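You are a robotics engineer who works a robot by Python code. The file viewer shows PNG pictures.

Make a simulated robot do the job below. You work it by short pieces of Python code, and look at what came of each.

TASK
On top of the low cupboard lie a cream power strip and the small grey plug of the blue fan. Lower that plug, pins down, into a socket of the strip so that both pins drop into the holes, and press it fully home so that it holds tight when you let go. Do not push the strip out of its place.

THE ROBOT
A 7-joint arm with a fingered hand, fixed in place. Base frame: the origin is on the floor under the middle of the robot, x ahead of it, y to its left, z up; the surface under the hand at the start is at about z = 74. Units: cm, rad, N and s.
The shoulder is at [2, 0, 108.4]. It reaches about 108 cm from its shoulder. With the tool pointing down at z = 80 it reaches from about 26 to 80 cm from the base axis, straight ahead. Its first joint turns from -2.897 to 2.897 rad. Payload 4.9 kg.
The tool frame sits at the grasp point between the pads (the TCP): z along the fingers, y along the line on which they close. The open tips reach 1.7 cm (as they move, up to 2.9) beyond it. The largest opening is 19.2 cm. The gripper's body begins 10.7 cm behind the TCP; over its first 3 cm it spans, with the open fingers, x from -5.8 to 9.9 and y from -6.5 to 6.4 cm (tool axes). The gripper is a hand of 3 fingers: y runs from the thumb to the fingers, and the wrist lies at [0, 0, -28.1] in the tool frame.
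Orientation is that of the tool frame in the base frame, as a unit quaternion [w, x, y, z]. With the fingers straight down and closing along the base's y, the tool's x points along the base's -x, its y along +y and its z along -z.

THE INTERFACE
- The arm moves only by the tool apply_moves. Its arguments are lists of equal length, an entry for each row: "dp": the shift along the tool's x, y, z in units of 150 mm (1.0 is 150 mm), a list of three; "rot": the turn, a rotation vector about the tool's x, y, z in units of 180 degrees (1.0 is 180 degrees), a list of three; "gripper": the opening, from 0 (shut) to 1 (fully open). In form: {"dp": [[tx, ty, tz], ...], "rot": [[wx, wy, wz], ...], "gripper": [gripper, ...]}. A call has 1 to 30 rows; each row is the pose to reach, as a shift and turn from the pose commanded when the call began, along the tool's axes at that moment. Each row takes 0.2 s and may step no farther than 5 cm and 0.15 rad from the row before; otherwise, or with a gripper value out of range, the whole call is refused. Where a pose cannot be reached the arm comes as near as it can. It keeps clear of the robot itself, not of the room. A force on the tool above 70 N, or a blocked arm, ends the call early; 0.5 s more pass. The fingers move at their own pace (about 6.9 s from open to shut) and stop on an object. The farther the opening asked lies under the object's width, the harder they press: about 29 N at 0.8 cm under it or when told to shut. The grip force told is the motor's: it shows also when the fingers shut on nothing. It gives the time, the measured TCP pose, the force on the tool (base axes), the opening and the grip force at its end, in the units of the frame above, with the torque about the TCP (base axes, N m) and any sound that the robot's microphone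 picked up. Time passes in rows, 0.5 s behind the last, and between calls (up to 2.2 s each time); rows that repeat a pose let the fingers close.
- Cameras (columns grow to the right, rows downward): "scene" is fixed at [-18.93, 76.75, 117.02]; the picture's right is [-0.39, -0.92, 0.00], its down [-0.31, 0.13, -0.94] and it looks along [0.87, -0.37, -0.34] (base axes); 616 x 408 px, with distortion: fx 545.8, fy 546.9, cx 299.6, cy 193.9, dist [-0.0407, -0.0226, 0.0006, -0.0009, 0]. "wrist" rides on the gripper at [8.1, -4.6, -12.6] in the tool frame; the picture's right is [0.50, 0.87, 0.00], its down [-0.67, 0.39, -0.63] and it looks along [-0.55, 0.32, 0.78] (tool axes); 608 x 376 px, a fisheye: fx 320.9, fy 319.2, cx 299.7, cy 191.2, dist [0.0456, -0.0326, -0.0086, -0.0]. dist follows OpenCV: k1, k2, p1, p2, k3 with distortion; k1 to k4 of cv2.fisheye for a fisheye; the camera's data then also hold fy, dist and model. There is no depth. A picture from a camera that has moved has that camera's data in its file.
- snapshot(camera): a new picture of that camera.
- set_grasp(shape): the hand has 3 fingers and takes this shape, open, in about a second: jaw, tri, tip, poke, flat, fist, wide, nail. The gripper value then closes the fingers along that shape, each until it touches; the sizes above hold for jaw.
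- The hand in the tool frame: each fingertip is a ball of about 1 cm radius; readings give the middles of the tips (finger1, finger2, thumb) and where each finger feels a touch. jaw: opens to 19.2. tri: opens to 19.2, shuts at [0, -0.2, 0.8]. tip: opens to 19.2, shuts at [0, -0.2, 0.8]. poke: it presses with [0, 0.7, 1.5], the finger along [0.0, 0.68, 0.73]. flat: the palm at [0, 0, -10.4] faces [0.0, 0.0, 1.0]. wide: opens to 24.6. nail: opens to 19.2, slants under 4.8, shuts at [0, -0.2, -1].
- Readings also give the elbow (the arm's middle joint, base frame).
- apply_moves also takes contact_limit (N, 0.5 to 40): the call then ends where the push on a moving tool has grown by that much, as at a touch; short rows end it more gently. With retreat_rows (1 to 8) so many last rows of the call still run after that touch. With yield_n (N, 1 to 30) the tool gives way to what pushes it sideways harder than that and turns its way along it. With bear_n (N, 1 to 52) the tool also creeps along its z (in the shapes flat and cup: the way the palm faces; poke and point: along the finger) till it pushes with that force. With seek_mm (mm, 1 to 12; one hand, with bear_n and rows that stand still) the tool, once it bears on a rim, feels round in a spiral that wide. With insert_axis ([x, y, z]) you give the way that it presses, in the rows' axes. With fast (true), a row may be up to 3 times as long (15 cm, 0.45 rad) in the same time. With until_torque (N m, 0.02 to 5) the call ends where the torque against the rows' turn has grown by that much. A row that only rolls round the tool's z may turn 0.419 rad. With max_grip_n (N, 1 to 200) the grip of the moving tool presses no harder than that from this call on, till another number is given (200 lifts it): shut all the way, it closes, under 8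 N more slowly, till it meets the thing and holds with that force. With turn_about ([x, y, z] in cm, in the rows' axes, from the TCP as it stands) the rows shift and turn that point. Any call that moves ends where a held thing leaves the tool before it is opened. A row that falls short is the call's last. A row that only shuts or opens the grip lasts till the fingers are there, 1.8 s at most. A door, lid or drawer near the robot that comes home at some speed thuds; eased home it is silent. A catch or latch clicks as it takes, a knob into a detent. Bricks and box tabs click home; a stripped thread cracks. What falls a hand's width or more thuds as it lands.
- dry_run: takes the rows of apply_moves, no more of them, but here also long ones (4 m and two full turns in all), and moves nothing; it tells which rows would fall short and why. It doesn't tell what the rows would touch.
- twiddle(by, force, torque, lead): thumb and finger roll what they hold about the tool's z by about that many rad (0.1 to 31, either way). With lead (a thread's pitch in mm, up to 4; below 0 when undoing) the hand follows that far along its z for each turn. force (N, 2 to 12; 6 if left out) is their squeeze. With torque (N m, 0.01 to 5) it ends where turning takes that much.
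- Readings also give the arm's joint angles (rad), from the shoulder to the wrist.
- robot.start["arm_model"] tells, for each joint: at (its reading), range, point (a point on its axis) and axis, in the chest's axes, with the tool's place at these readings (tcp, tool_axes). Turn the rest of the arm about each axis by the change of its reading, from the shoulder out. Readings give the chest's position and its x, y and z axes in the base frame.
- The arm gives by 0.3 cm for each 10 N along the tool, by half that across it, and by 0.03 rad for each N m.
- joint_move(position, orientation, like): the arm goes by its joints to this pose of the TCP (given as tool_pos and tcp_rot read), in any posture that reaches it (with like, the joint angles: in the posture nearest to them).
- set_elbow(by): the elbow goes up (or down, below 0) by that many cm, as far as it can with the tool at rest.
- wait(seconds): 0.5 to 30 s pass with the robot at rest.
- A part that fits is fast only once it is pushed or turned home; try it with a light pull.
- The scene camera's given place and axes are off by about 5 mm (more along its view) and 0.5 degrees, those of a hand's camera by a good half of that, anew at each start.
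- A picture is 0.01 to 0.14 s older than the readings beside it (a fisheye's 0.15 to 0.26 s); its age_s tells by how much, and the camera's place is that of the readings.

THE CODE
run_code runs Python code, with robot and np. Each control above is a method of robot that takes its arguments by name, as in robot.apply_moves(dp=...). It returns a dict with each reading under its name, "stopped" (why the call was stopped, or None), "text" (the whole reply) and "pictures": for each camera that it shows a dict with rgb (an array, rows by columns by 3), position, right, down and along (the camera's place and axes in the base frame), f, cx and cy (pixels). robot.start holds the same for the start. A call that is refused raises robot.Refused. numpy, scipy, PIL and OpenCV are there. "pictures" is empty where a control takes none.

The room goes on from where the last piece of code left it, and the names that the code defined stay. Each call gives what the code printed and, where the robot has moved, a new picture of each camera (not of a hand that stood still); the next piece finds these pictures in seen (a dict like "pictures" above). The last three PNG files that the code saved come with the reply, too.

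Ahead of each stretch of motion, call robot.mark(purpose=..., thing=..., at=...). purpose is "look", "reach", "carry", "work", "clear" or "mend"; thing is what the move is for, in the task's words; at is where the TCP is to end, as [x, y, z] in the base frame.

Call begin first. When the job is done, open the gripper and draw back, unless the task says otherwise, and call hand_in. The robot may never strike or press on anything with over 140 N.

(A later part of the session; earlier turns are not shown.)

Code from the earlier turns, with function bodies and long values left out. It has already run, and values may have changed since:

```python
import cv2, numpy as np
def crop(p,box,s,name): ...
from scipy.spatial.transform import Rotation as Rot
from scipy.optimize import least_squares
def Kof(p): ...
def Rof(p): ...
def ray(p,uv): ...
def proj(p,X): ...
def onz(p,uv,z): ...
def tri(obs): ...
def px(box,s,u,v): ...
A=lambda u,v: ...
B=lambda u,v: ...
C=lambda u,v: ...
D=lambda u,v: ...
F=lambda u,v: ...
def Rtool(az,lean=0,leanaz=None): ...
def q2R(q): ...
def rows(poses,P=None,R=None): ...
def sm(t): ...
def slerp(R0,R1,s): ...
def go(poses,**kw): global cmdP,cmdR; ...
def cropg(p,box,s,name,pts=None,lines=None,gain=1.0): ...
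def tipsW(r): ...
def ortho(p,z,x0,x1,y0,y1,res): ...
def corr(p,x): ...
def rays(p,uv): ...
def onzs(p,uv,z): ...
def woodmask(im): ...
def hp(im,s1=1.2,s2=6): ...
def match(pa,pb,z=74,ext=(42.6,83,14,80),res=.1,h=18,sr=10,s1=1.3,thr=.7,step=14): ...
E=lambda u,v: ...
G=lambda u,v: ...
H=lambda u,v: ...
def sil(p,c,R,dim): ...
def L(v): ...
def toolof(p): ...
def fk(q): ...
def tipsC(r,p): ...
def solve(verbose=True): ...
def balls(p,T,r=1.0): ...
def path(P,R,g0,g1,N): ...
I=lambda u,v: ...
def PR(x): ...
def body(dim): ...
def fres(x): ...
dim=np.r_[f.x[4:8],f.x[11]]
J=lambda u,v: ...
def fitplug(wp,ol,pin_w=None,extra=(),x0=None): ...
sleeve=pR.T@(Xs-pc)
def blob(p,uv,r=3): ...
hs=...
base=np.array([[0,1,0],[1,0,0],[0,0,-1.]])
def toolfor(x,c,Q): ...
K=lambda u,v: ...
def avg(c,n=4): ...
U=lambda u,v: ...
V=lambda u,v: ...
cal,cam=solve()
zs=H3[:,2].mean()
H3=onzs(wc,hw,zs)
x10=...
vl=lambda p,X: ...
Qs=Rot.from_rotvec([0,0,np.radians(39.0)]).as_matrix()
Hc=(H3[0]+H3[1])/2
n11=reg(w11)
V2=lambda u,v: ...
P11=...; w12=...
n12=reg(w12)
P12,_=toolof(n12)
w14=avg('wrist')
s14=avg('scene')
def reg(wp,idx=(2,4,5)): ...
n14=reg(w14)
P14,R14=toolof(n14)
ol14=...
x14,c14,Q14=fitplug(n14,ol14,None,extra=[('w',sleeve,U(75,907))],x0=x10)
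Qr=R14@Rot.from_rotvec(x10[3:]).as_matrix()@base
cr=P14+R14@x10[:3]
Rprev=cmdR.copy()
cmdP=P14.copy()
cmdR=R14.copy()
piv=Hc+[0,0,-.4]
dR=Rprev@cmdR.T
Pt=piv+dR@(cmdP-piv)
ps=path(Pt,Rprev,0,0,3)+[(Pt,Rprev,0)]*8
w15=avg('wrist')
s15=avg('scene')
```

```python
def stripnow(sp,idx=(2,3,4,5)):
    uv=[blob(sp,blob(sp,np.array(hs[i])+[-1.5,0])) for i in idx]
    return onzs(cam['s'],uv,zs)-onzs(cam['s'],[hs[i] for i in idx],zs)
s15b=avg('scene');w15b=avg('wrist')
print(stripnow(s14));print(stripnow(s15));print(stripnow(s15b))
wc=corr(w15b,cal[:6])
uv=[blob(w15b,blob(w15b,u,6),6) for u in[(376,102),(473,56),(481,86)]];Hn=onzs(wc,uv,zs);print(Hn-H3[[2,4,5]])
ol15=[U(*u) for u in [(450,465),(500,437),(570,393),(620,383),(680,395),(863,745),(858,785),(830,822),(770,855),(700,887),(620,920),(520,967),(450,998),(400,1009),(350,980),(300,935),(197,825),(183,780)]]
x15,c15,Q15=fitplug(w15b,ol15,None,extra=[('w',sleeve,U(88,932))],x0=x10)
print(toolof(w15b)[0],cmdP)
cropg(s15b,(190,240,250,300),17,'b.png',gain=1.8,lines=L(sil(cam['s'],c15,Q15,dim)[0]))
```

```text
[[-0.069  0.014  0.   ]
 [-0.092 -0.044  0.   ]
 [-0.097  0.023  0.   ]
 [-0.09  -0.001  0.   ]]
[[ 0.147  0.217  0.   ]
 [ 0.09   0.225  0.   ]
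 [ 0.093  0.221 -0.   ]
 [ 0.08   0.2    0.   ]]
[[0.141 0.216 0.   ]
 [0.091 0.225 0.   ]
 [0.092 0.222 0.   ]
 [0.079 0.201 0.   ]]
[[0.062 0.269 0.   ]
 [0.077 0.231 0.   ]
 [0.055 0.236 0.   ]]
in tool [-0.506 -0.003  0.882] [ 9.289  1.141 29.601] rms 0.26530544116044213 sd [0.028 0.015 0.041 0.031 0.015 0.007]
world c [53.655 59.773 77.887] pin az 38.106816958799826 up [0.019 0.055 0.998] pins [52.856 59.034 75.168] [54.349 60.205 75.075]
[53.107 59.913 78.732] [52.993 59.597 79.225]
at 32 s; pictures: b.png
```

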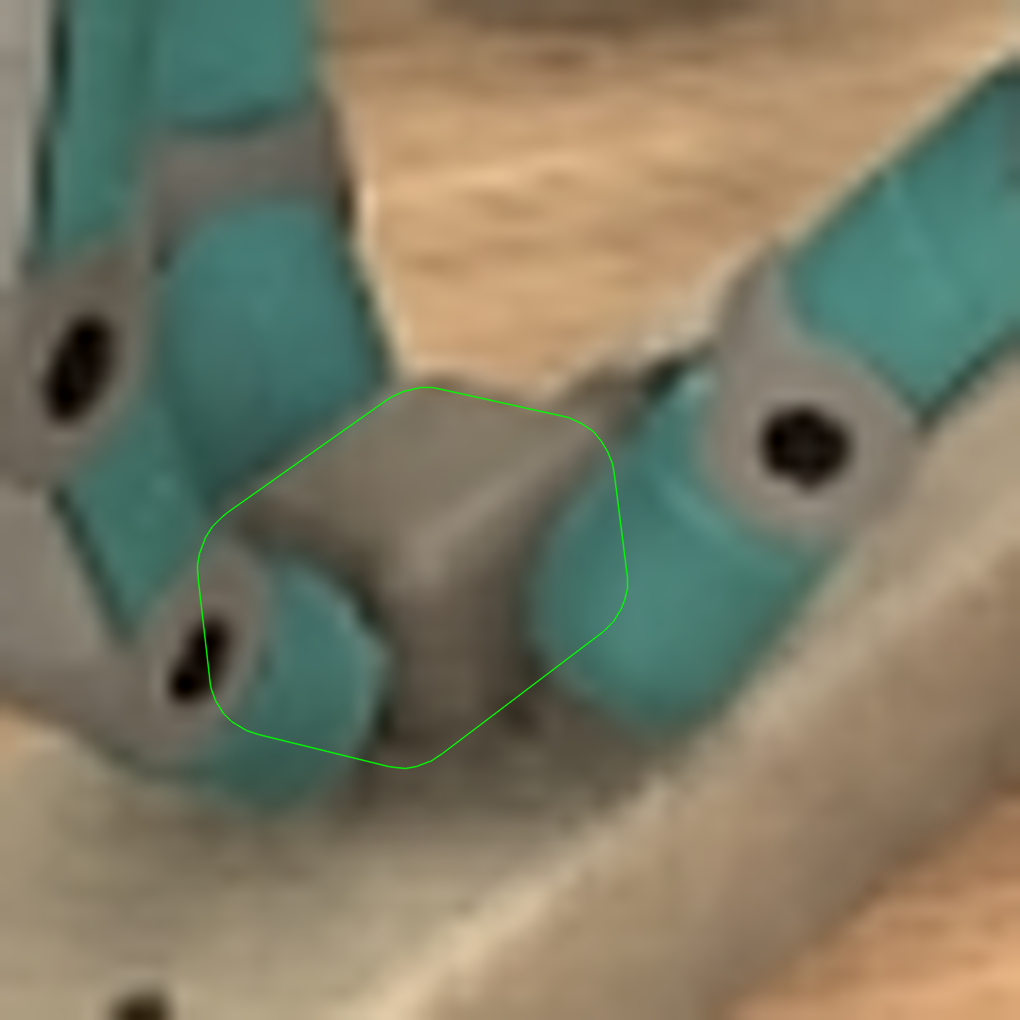

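```python
up=np.array([0,0,1.])-cmdR[:,2];up/=np.linalg.norm(up)
cmdP=cmdP-up*1.42
Pa=cmdP+up*.8
robot.mark(purpose='mend',thing='small grey plug',at=(Pa+[0,0,.5]).tolist())
ps=[(cmdP+up*d,cmdR,0) for d in(.3,.6,.8)]+[(Pa,cmdR,g/19.2) for g in(3.2,3.8,4.2)]+[(Pa+[0,0,d],cmdR,4.2/19.2) for d in(.25,.5)]
r16=go(ps)
w16=avg('wrist');s16=avg('scene')
cropg(w16,(235,100,335,215),9,'a.png',gain=1.6)
cropg(s16,(190,240,250,300),17,'b.png',gain=1.8)
print(stripnow(s16))
```

```text
t: 34.6
tool_pos: [53.03, 59.91, 78.78]
tcp_rot: [0.037, 0.192, 0.98, 0.038]
ft_force: [0.4, -3.1, 13.1]
moment: [-0.35, 0.21, 0.0]
opening: 4.34
grip_force: 0.0
shape: jaw
fingertips: [[2.71, 1.46, 0.73], [-2.33, 1.38, 0.56], [0.0, -2.67, 0.58]]
touch: [-, [-2.05, 0.71, 0.69], [0.63, -2.95, 1.77]]
joint angles: [-0.965, 1.121, 0.134, 0.688, -0.044, 1.1, -0.202]
elbow: [21.95, 28.64, 118.18]
joints allow a turn about the tool's z of: [3.142, -2.793]
chest position: [0.04, 0.06, 108.33]
chest axes: [[1.0, -0.0004, 0.0001], [0.0004, 1.0, 0.0001], [-0.0001, -0.0001, 1.0]]
[[0.315 0.155 0.   ]
 [0.098 0.283 0.   ]
 [0.09  0.191 0.   ]
 [0.065 0.201 0.   ]]
at 35 s; pictures: scene, wrist, a.png, b.png
```

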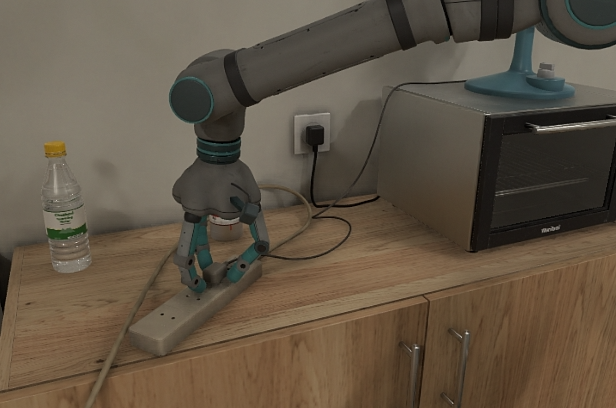

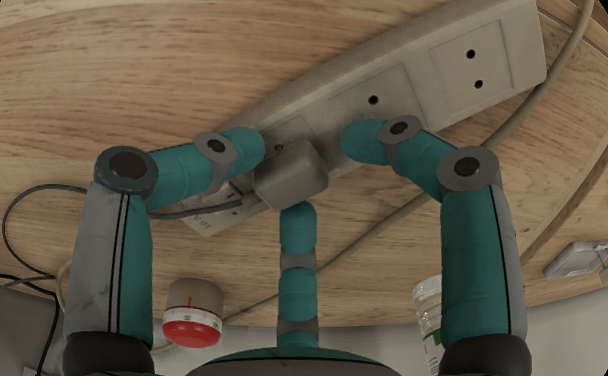

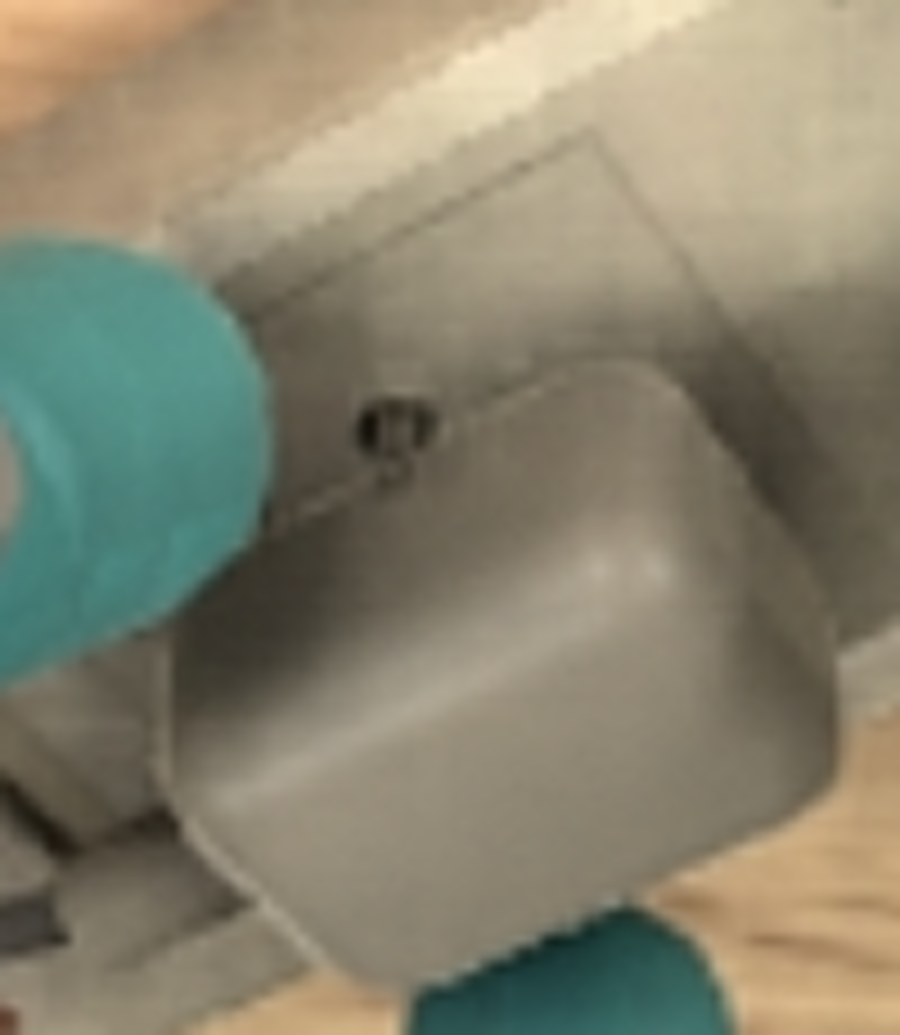

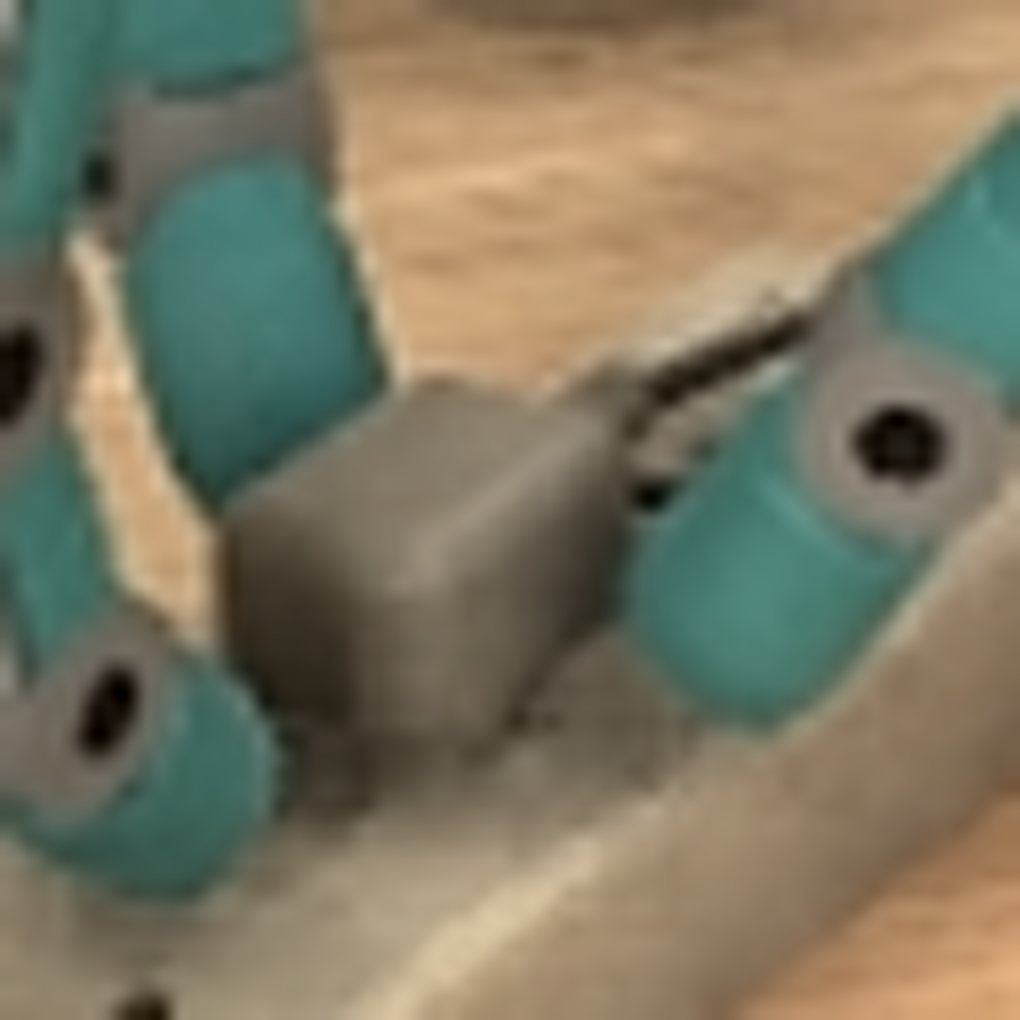

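```python
w16=avg('wrist');s16=avg('scene')
def fit2(wp,olw,ols,holes_uv,idx,pinuv=None):
    wc=corr(wp,cal[:6])
    # strip shift from the scene picture, then register the wrist camera on the holes
    Hs=H3+shift
    g=least_squares(lambda x:np.r_[(proj(corr(wc,x),Hs[idx])-holes_uv).ravel()/.25,x[:3]/.08,x[3:]/.002],np.zeros(6),x_scale='jac');wc=corr(wc,g.x);print('reg',g.x[:3],g.fun[:2*len(idx)])
    def pose(x): return x[:3],Qs@Rot.from_rotvec(x[3:]).as_matrix()
    def res(x):
        c,Q=pose(x);out=[]
        for p,o in((wc,olw),(cam['s'],ols)):
            _,eq=sil(p,c,Q,dim);out.append((np.array(o)@eq[:,:2].T+eq[:,2]).max(1))
        m=c-Q[:,2]*(c[2]-zs)/Q[2,2];out.append((m-(Hs[0]+Hs[1])/2)[:2]*8)
        return np.concatenate(out)
    g=least_squares(res,np.r_[Hc+shift+[0,0,1.3],.01,.01,.01],diff_step=1e-4,x_scale='jac');c,Q=pose(g.x)
    print('centre over socket',c-Hc-shift,'tilt',np.degrees(g.x[3:]),'rms',g.fun.std());return c,Q,wc
shift=np.array([.08,.21,0])
ol16=[U(*u) for u in [(280,527),(440,435),(550,372),(620,357),(675,385),(750,495),(830,620),(841,700),(837,785),(780,830),(700,870),(620,908),(520,953),(440,988),(385,992),(330,960),(265,895),(175,790),(168,700)]]
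os16=[V2(*u) for u in [(440,378),(530,400),(380,405),(300,460),(222,530),(222,640),(625,480),(615,620),(560,665),(470,742),(410,745)]]
huv=[U(397,430)]+[blob(w16,blob(w16,u,6),6) for u in[(373,99),(471,54),(478,84)]]
c16,Q16,wc=fit2(w16,ol16,os16,np.array(huv),[0,2,4,5])
P16,R16=toolof(w16);print(P16,R16.T@(c16-P16))
cropg(w16,(235,100,335,215),9,'a.png',gain=1.6,lines=L(sil(wc,c16,Q16,dim)[0]))
cropg(s16,(190,240,250,300),17,'b.png',gain=1.8,lines=L(sil(cam['s'],c16,Q16,dim)[0]))
```

```text
reg [0.009 0.084 0.026] [-0.199 -0.457 -0.088 -0.238  0.501  0.261 -0.291  0.607]
centre over socket [0.008 0.088 1.406] tilt [-0.824  1.181  0.939] rms 0.36279483252158445
[53.032 59.916 78.882] [-0.512 -0.1    0.834]
at 35 s; pictures: a.png, b.png
```

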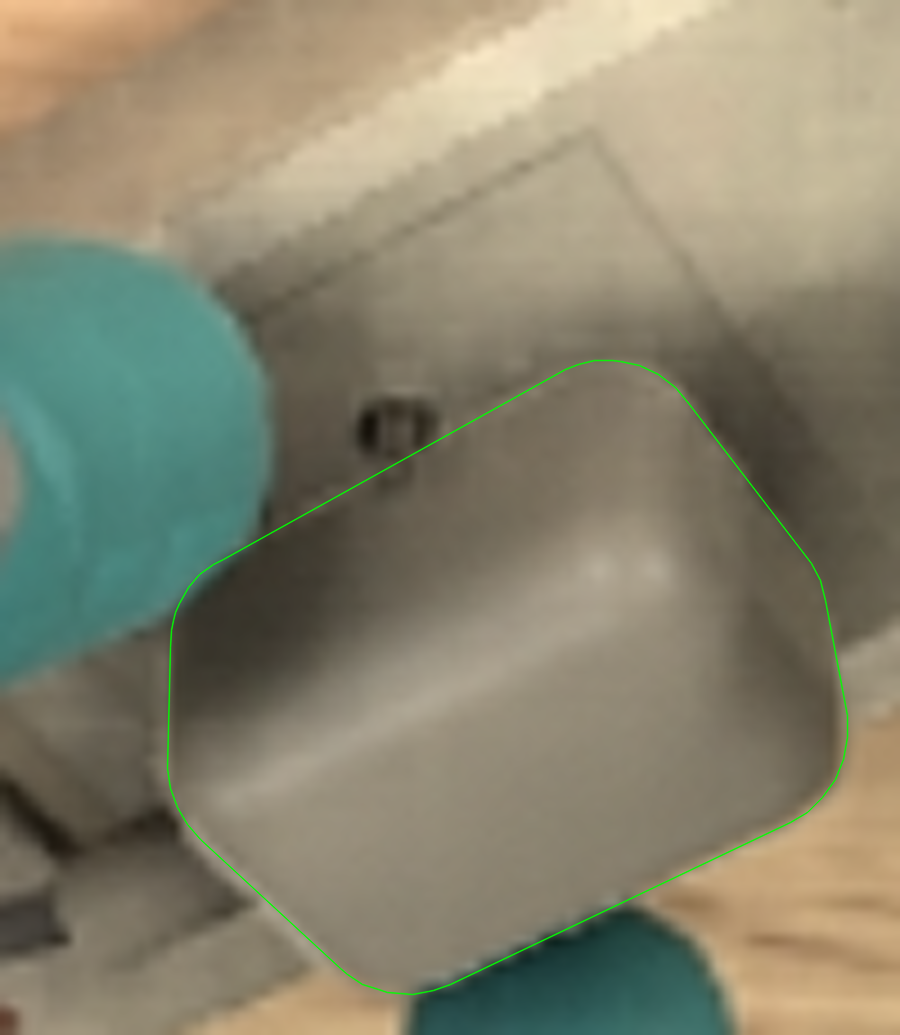

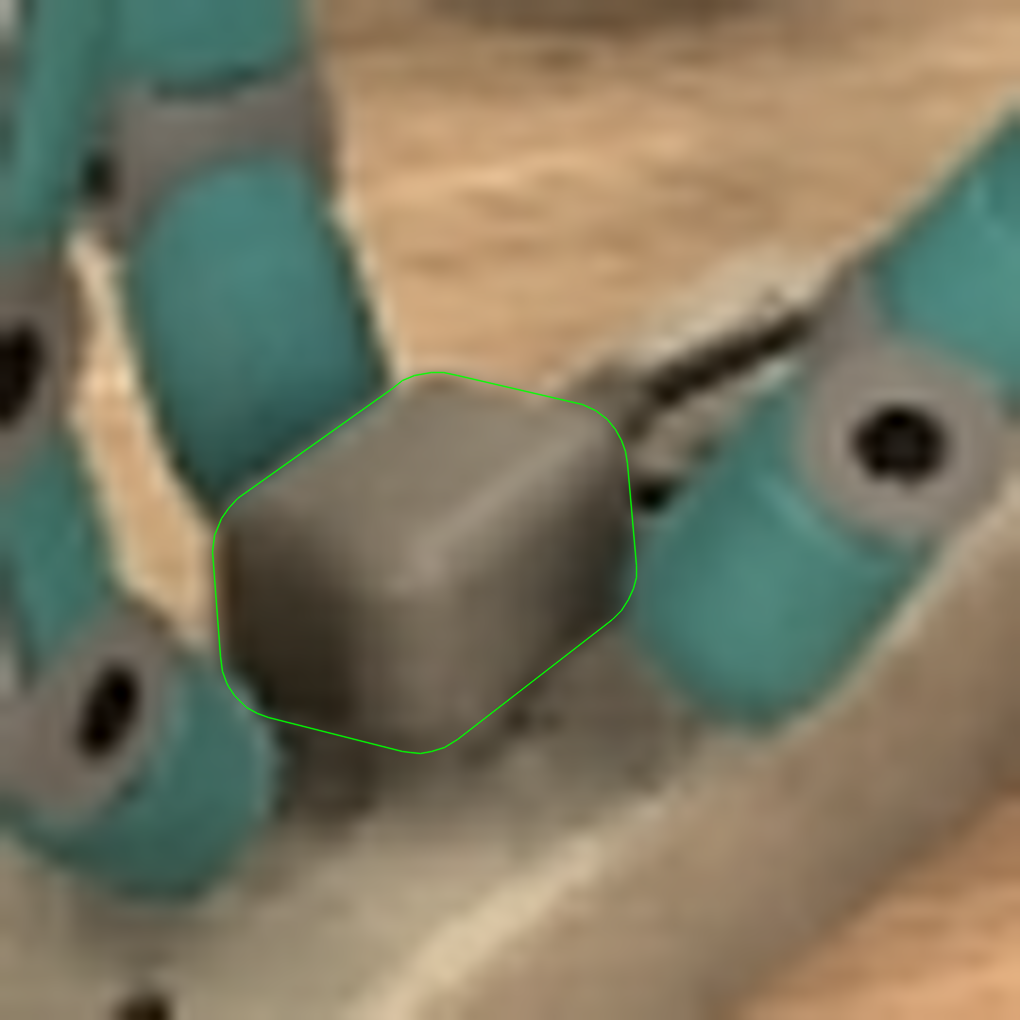

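```python
Rt=Qs@Rtool(29,2.5,0);Pt=c16+Qs@[0,.42,.62]-Rt@[0,0,.72]
cmdP=np.array([53.02,59.66,P16[2]-.85])
print(Pt,np.linalg.norm(Pt-28.1*Rt[:,2]-[2,0,108.4]))
robot.mark(purpose='mend',thing='small grey plug',at=Pt.tolist())
ps=[(np.r_[(cmdP+(Pt-cmdP)*a)[:2],cmdP[2]+(Pt[2]-cmdP[2])*b],slerp(cmdR,Rt,a),4.2/19.2) for a,b in((.1,.4),(.35,.75),(.7,.95),(1,1))]
r17=go(ps)
w17=avg('wrist');s17=avg('scene')
P17,R17=toolof(w17);print(P17,R17.T@(c16-P17),fk(r17['joint angles'])[0])
cropg(w17,(215,100,375,230),7,'a.png',gain=1.6,lines=L(sil(corr(w17,cal[:6]),c16,Q16,dim)[0]))
cropg(s17,(190,240,250,300),17,'b.png',gain=1.8)
print(stripnow(s17))
```

```text
[53.252 59.986 79.413] 77.69970621447078
t: 35.9
tool_pos: [53.14, 60.0, 79.33]
tcp_rot: [0.015, 0.191, 0.981, 0.017]
ft_force: [-1.1, -0.4, -0.6]
moment: [0.02, -0.03, -0.03]
opening: 4.17
grip_force: 0.0
shape: jaw
fingertips: [[2.63, 1.47, 0.73], [-2.66, 1.56, 0.75], [0.06, -3.13, 0.78]]
joint angles: [-0.956, 1.251, 0.047, 0.548, -0.014, 1.25, -0.225]
elbow: [22.7, 28.99, 115.14]
joints allow a turn about the tool's z of: [3.142, -2.793]
chest position: [0.06, 0.07, 108.33]
chest axes: [[1.0, -0.0004, -0.0001], [0.0004, 1.0, -0.0001], [0.0001, 0.0001, 1.0]]
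[53.184 59.937 79.345] [-0.396 -0.155  1.275] [53.192 60.034 79.526]
[[0.03  0.158 0.   ]
 [0.008 0.234 0.   ]
 [0.053 0.193 0.   ]
 [0.05  0.172 0.   ]]
at 36 s; pictures: scene, wrist, a.png, b.png
```

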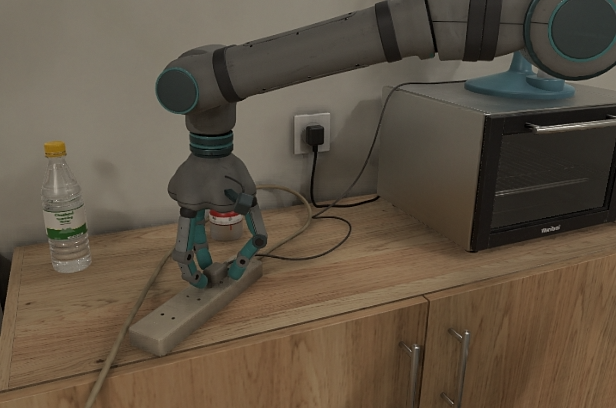

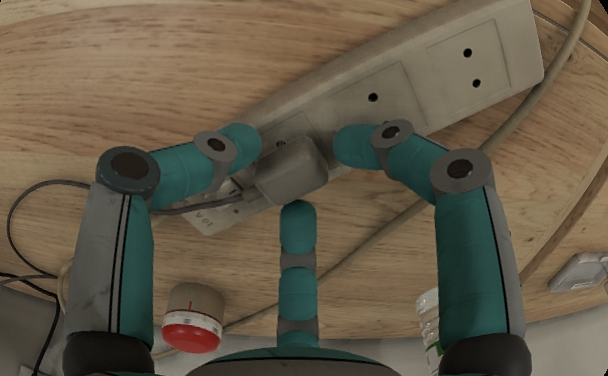

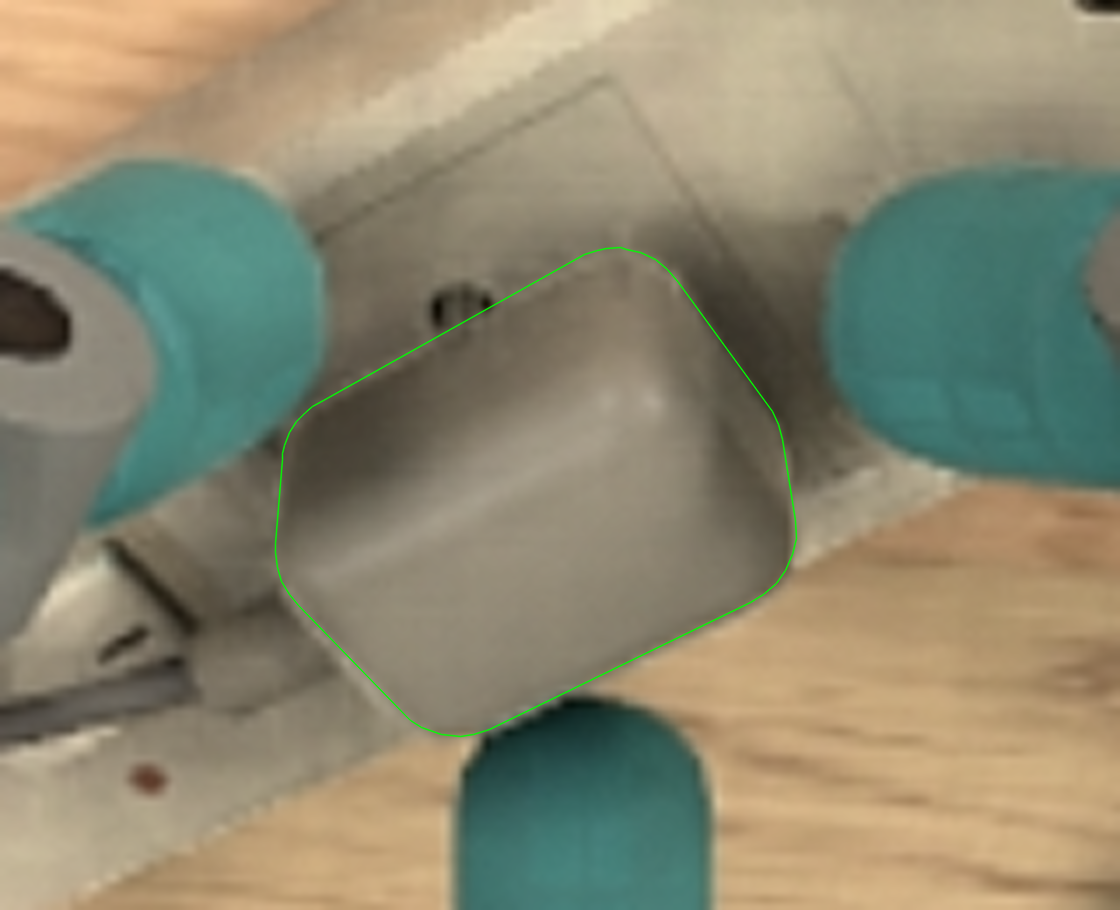

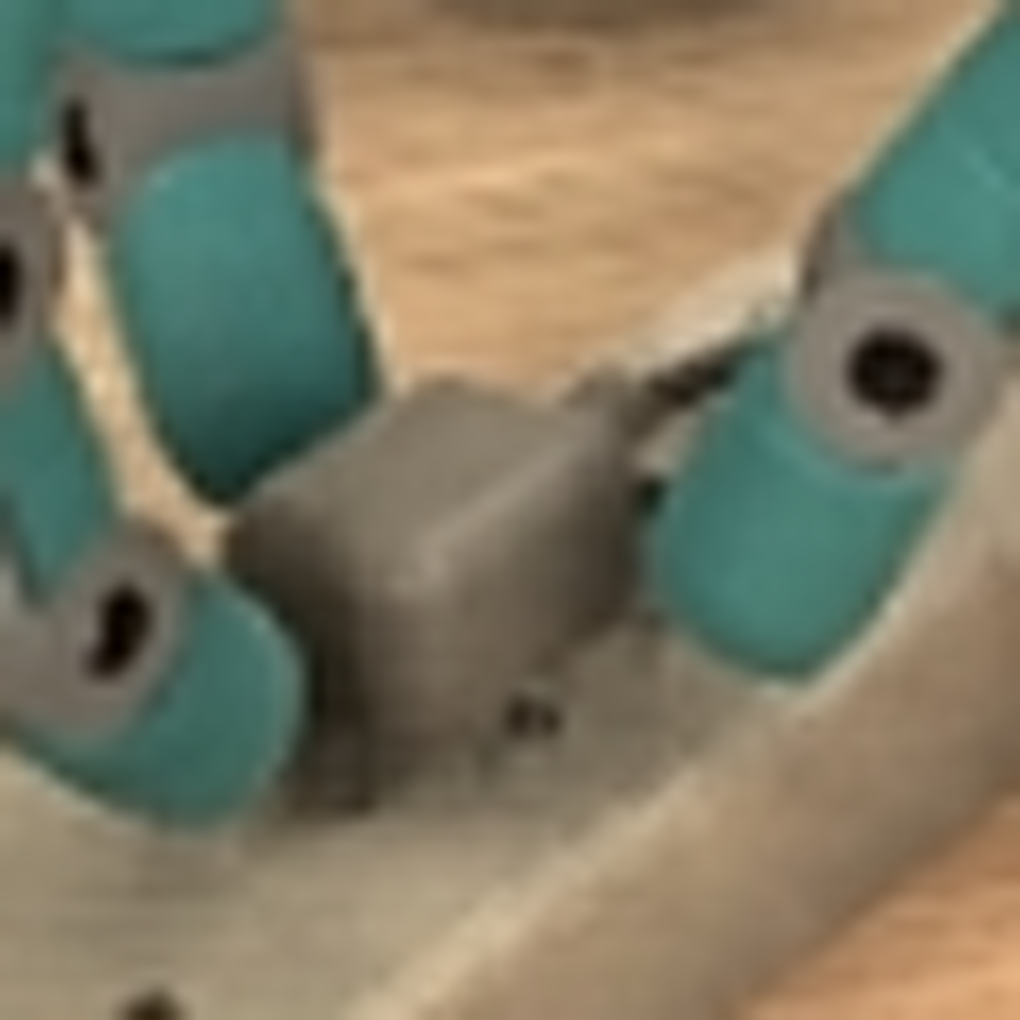

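```python
robot.mark(purpose='work',thing='small grey plug, pressed fully home',at=(cmdP+[0,0,-.5]).tolist())
r18=go([(cmdP,cmdR,0)]*2,max_grip_n=7)
rad=np.array([51.2,60,0]);rad/=np.linalg.norm(rad)
pax=np.array([0,0,-1.])-rad*.22;pax/=np.linalg.norm(pax)
Pfree=cmdP.copy()
r19=go([(cmdP,cmdR,0)]*12,bear_n=36,max_grip_n=30,insert_axis=(cmdR.T@pax).tolist())
w19=avg('wrist');s19=avg('scene')
cropg(w19,(235,100,335,215),9,'a.png',gain=1.6)
cropg(s19,(190,240,250,300),17,'b.png',gain=1.8)
print(stripnow(s19),toolof(w19)[0])
```

```text
t: 38.0
tool_pos: [53.26, 60.14, 79.34]
tcp_rot: [0.015, 0.191, 0.981, 0.016]
ft_force: [-0.2, -0.7, -0.1]
mean force: [-0.04, -0.59, 0.0]
moment: [-0.03, -0.02, 0.0]
opening: 2.36
grip_force: 6.8
shape: jaw
fingertips: [[1.95, 1.08, 0.84], [-1.95, 1.35, 0.81], [-0.04, -2.26, 0.75]]
touch: [[1.17, 0.73, 0.82], [-1.71, 0.56, 0.79], [-0.25, -1.61, 0.87]]
joint angles: [-0.956, 1.26, 0.042, 0.539, -0.014, 1.255, -0.225]
elbow: [22.51, 28.83, 114.87]
joints allow a turn about the tool's z of: [3.142, -2.793]
chest position: [0.06, 0.08, 108.33]
chest axes: [[1.0, -0.0004, -0.0001], [0.0004, 1.0, -0.0001], [0.0001, 0.0001, 1.0]]
t: 40.5
tool_pos: [53.11, 60.18, 78.8]
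tcp_rot: [0.022, 0.191, 0.981, 0.024]
ft_force: [-4.2, -4.2, 37.5]
mean force: [-2.7, -3.16, 27.1]
moment: [-0.25, -0.05, -0.08]
opening: 2.54
grip_force: 28.9
shape: jaw
fingertips: [[1.75, 0.99, 0.59], [-1.93, 1.36, 0.66], [-0.06, -2.08, 0.7]]
touch: [[1.08, 0.68, 0.61], [-1.61, 0.81, 0.73], [-0.27, -1.52, 0.74]]
joint angles: [-0.96, 1.222, 0.073, 0.583, -0.024, 1.203, -0.215]
elbow: [22.31, 28.89, 115.98]
joints allow a turn about the tool's z of: [3.142, -2.793]
chest position: [0.01, 0.02, 108.33]
chest axes: [[1.0, -0.0004, 0.0005], [0.0004, 1.0, 0.0005], [-0.0005, -0.0005, 1.0]]
heard: snap
[[0.121 0.314 0.   ]
 [0.093 0.317 0.   ]
 [0.091 0.301 0.   ]
 [0.056 0.281 0.   ]] [53.076 60.023 78.906]
at 41 s; pictures: scene, wrist, a.png, b.png
```

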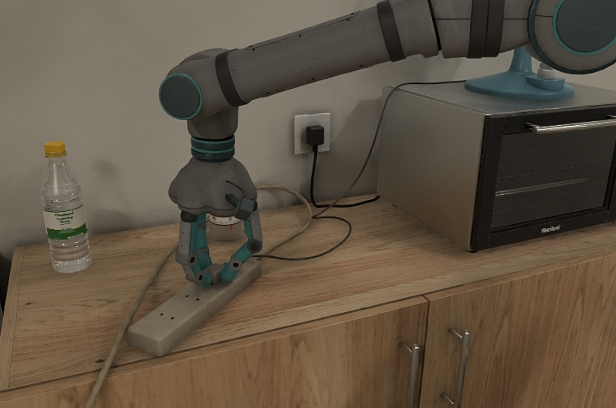

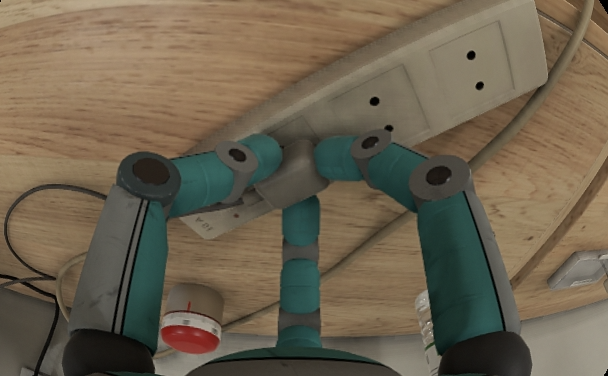

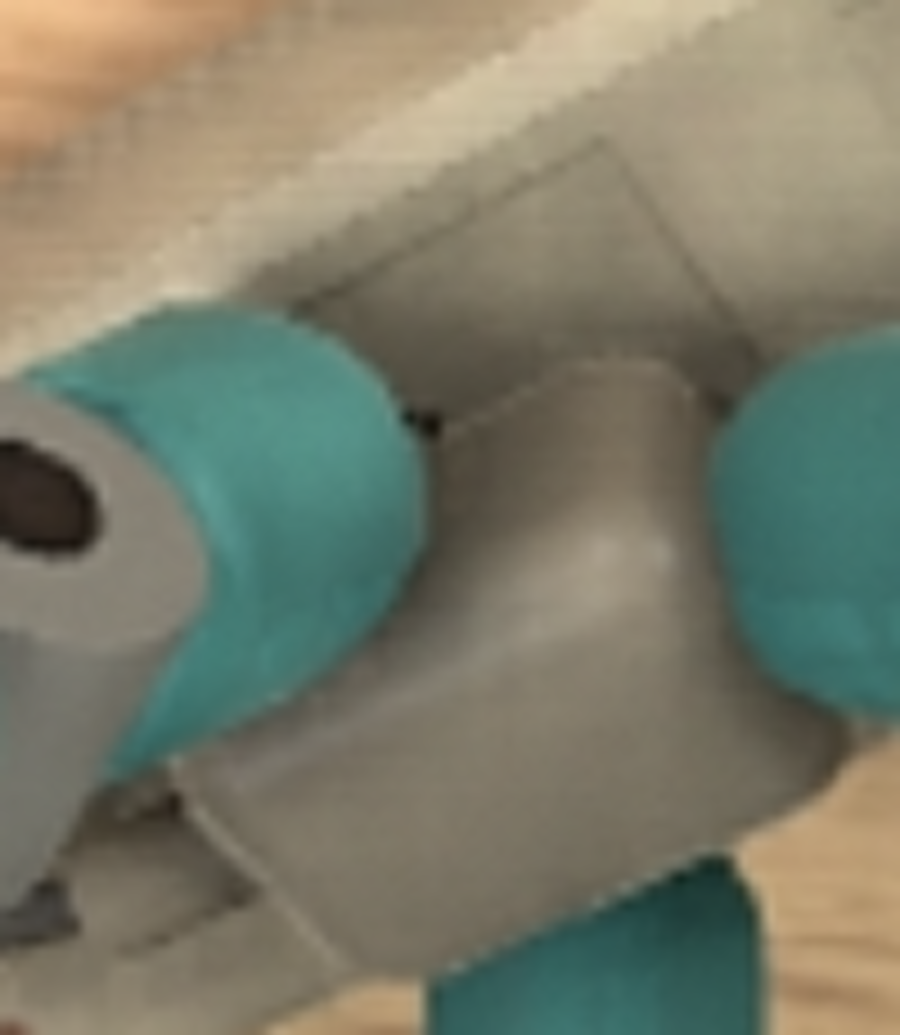

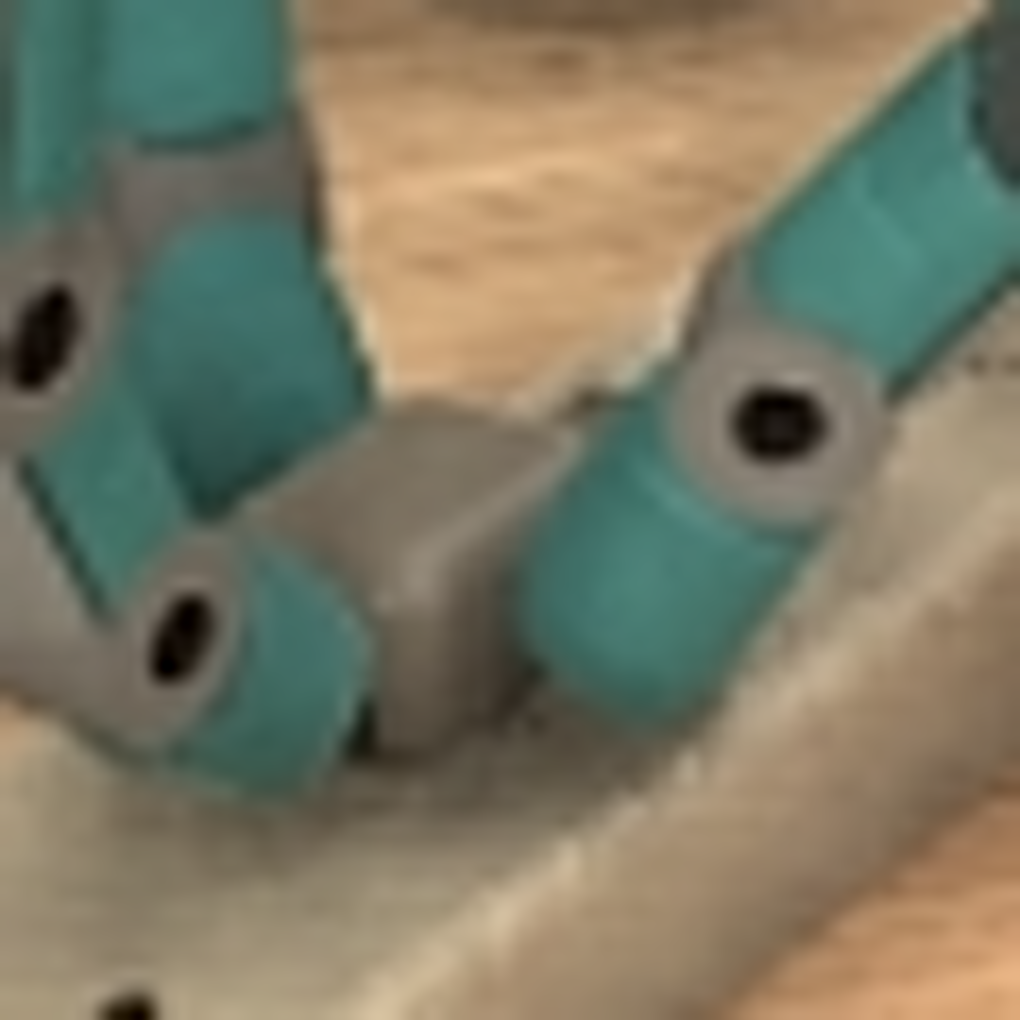

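```python
w19=avg('wrist');s19=avg('scene')
shift=np.array([.09,.30,0])
ol19=[U(*u) for u in [(450,432),(510,398),(570,367),(620,355),(670,370),(848,745),(825,785),(770,822),(700,857),(620,893),(520,940),(450,970),(400,978),(345,962),(290,900),(185,790),(172,765)]]
os19=[V2(*u) for u in [(420,400),(500,417),(370,420),(300,470),(240,515),(500,715),(450,752),(400,762)]]
huv=[blob(w19,blob(w19,u,6),6) for u in[(374,101),(471,55),(479,85)]]
c19,Q19,wc=fit2(w19,ol19,os19,np.array(huv),[2,4,5])
a=np.linspace(0,2*np.pi,24,endpoint=False);ring=H3[0]+shift+.27*np.c_[np.cos(a),np.sin(a),0*a]
cropg(w19,(235,100,335,215),9,'a.png',gain=1.6,lines=L(sil(wc,c19,Q19,dim)[0])+L(proj(wc,ring)))
cropg(s19,(190,240,250,300),17,'b.png',gain=1.8,lines=L(sil(cam['s'],c19,Q19,dim)[0]))
```

```text
reg [-0.038  0.036  0.029] [-0.415 -1.142  0.617  0.431 -0.374  0.834]
centre over socket [0.047 0.064 1.202] tilt [-0.345  3.065 -0.28 ] rms 0.2305625623262501
at 41 s; pictures: a.png, b.png
```

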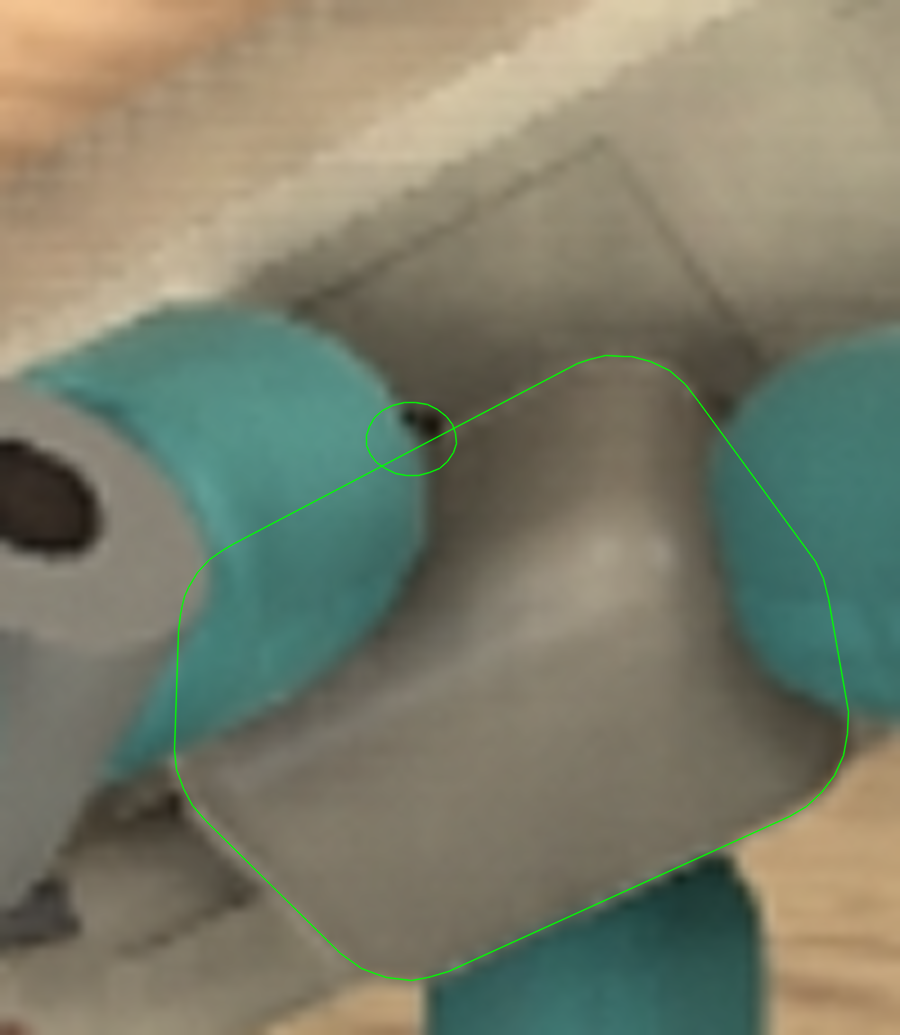

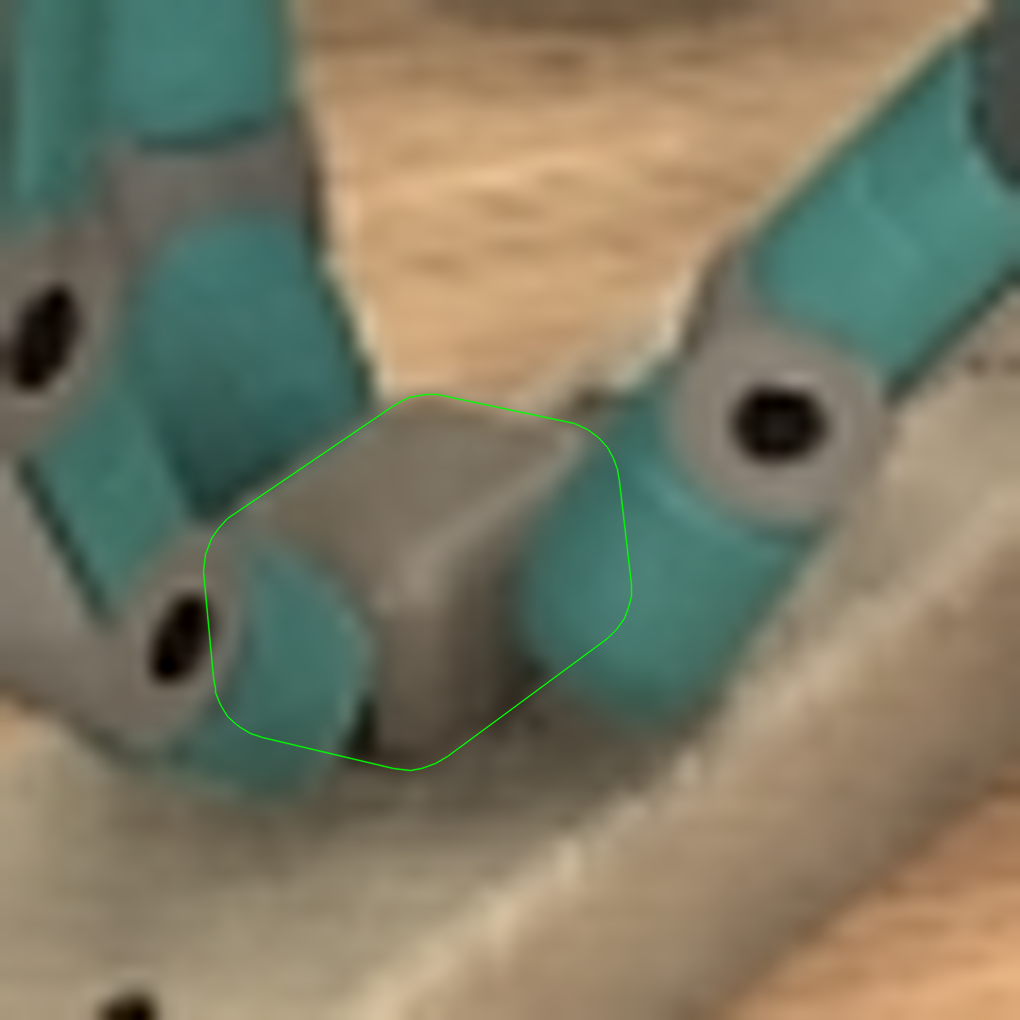

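```python
cmdP=Pfree+pax*3.1
ps=[(cmdP-rad*d,cmdR,0) for d in(.12,.24,.33,.33,.33,.33)]
r20=go(ps,bear_n=45,insert_axis=(cmdR.T@pax).tolist())
w20=avg('wrist');s20=avg('scene')
cropg(w20,(235,100,335,215),9,'a.png',gain=1.6)
cropg(s20,(190,240,250,300),17,'b.png',gain=1.8)
print(stripnow(s20),toolof(w20)[0])
```

```text
t: 41.9
tool_pos: [53.16, 60.1, 78.78]
tcp_rot: [0.025, 0.192, 0.981, 0.028]
ft_force: [-1.0, -0.6, 46.7]
mean force: [-0.8, -0.42, 45.31]
moment: [-0.2, -0.06, -0.02]
opening: 2.67
grip_force: 29.0
shape: jaw
fingertips: [[1.63, 1.16, 0.51], [-1.87, 1.41, 0.68], [0.05, -1.78, 0.6]]
touch: [[1.08, 0.79, 0.61], [-1.6, 0.91, 0.74], [-0.28, -1.43, 0.75]]
joint angles: [-0.96, 1.187, 0.096, 0.618, -0.024, 1.168, -0.216]
elbow: [22.68, 29.03, 116.79]
joints allow a turn about the tool's z of: [3.142, -2.793]
chest position: [0.01, 0.02, 108.33]
chest axes: [[1.0, -0.0004, 0.0006], [0.0004, 1.0, 0.0006], [-0.0006, -0.0006, 1.0]]
[[0.092 0.308 0.   ]
 [0.084 0.307 0.   ]
 [0.084 0.285 0.   ]
 [0.016 0.248 0.   ]] [53.044 60.065 78.888]
at 42 s; pictures: scene, wrist, a.png, b.png
```

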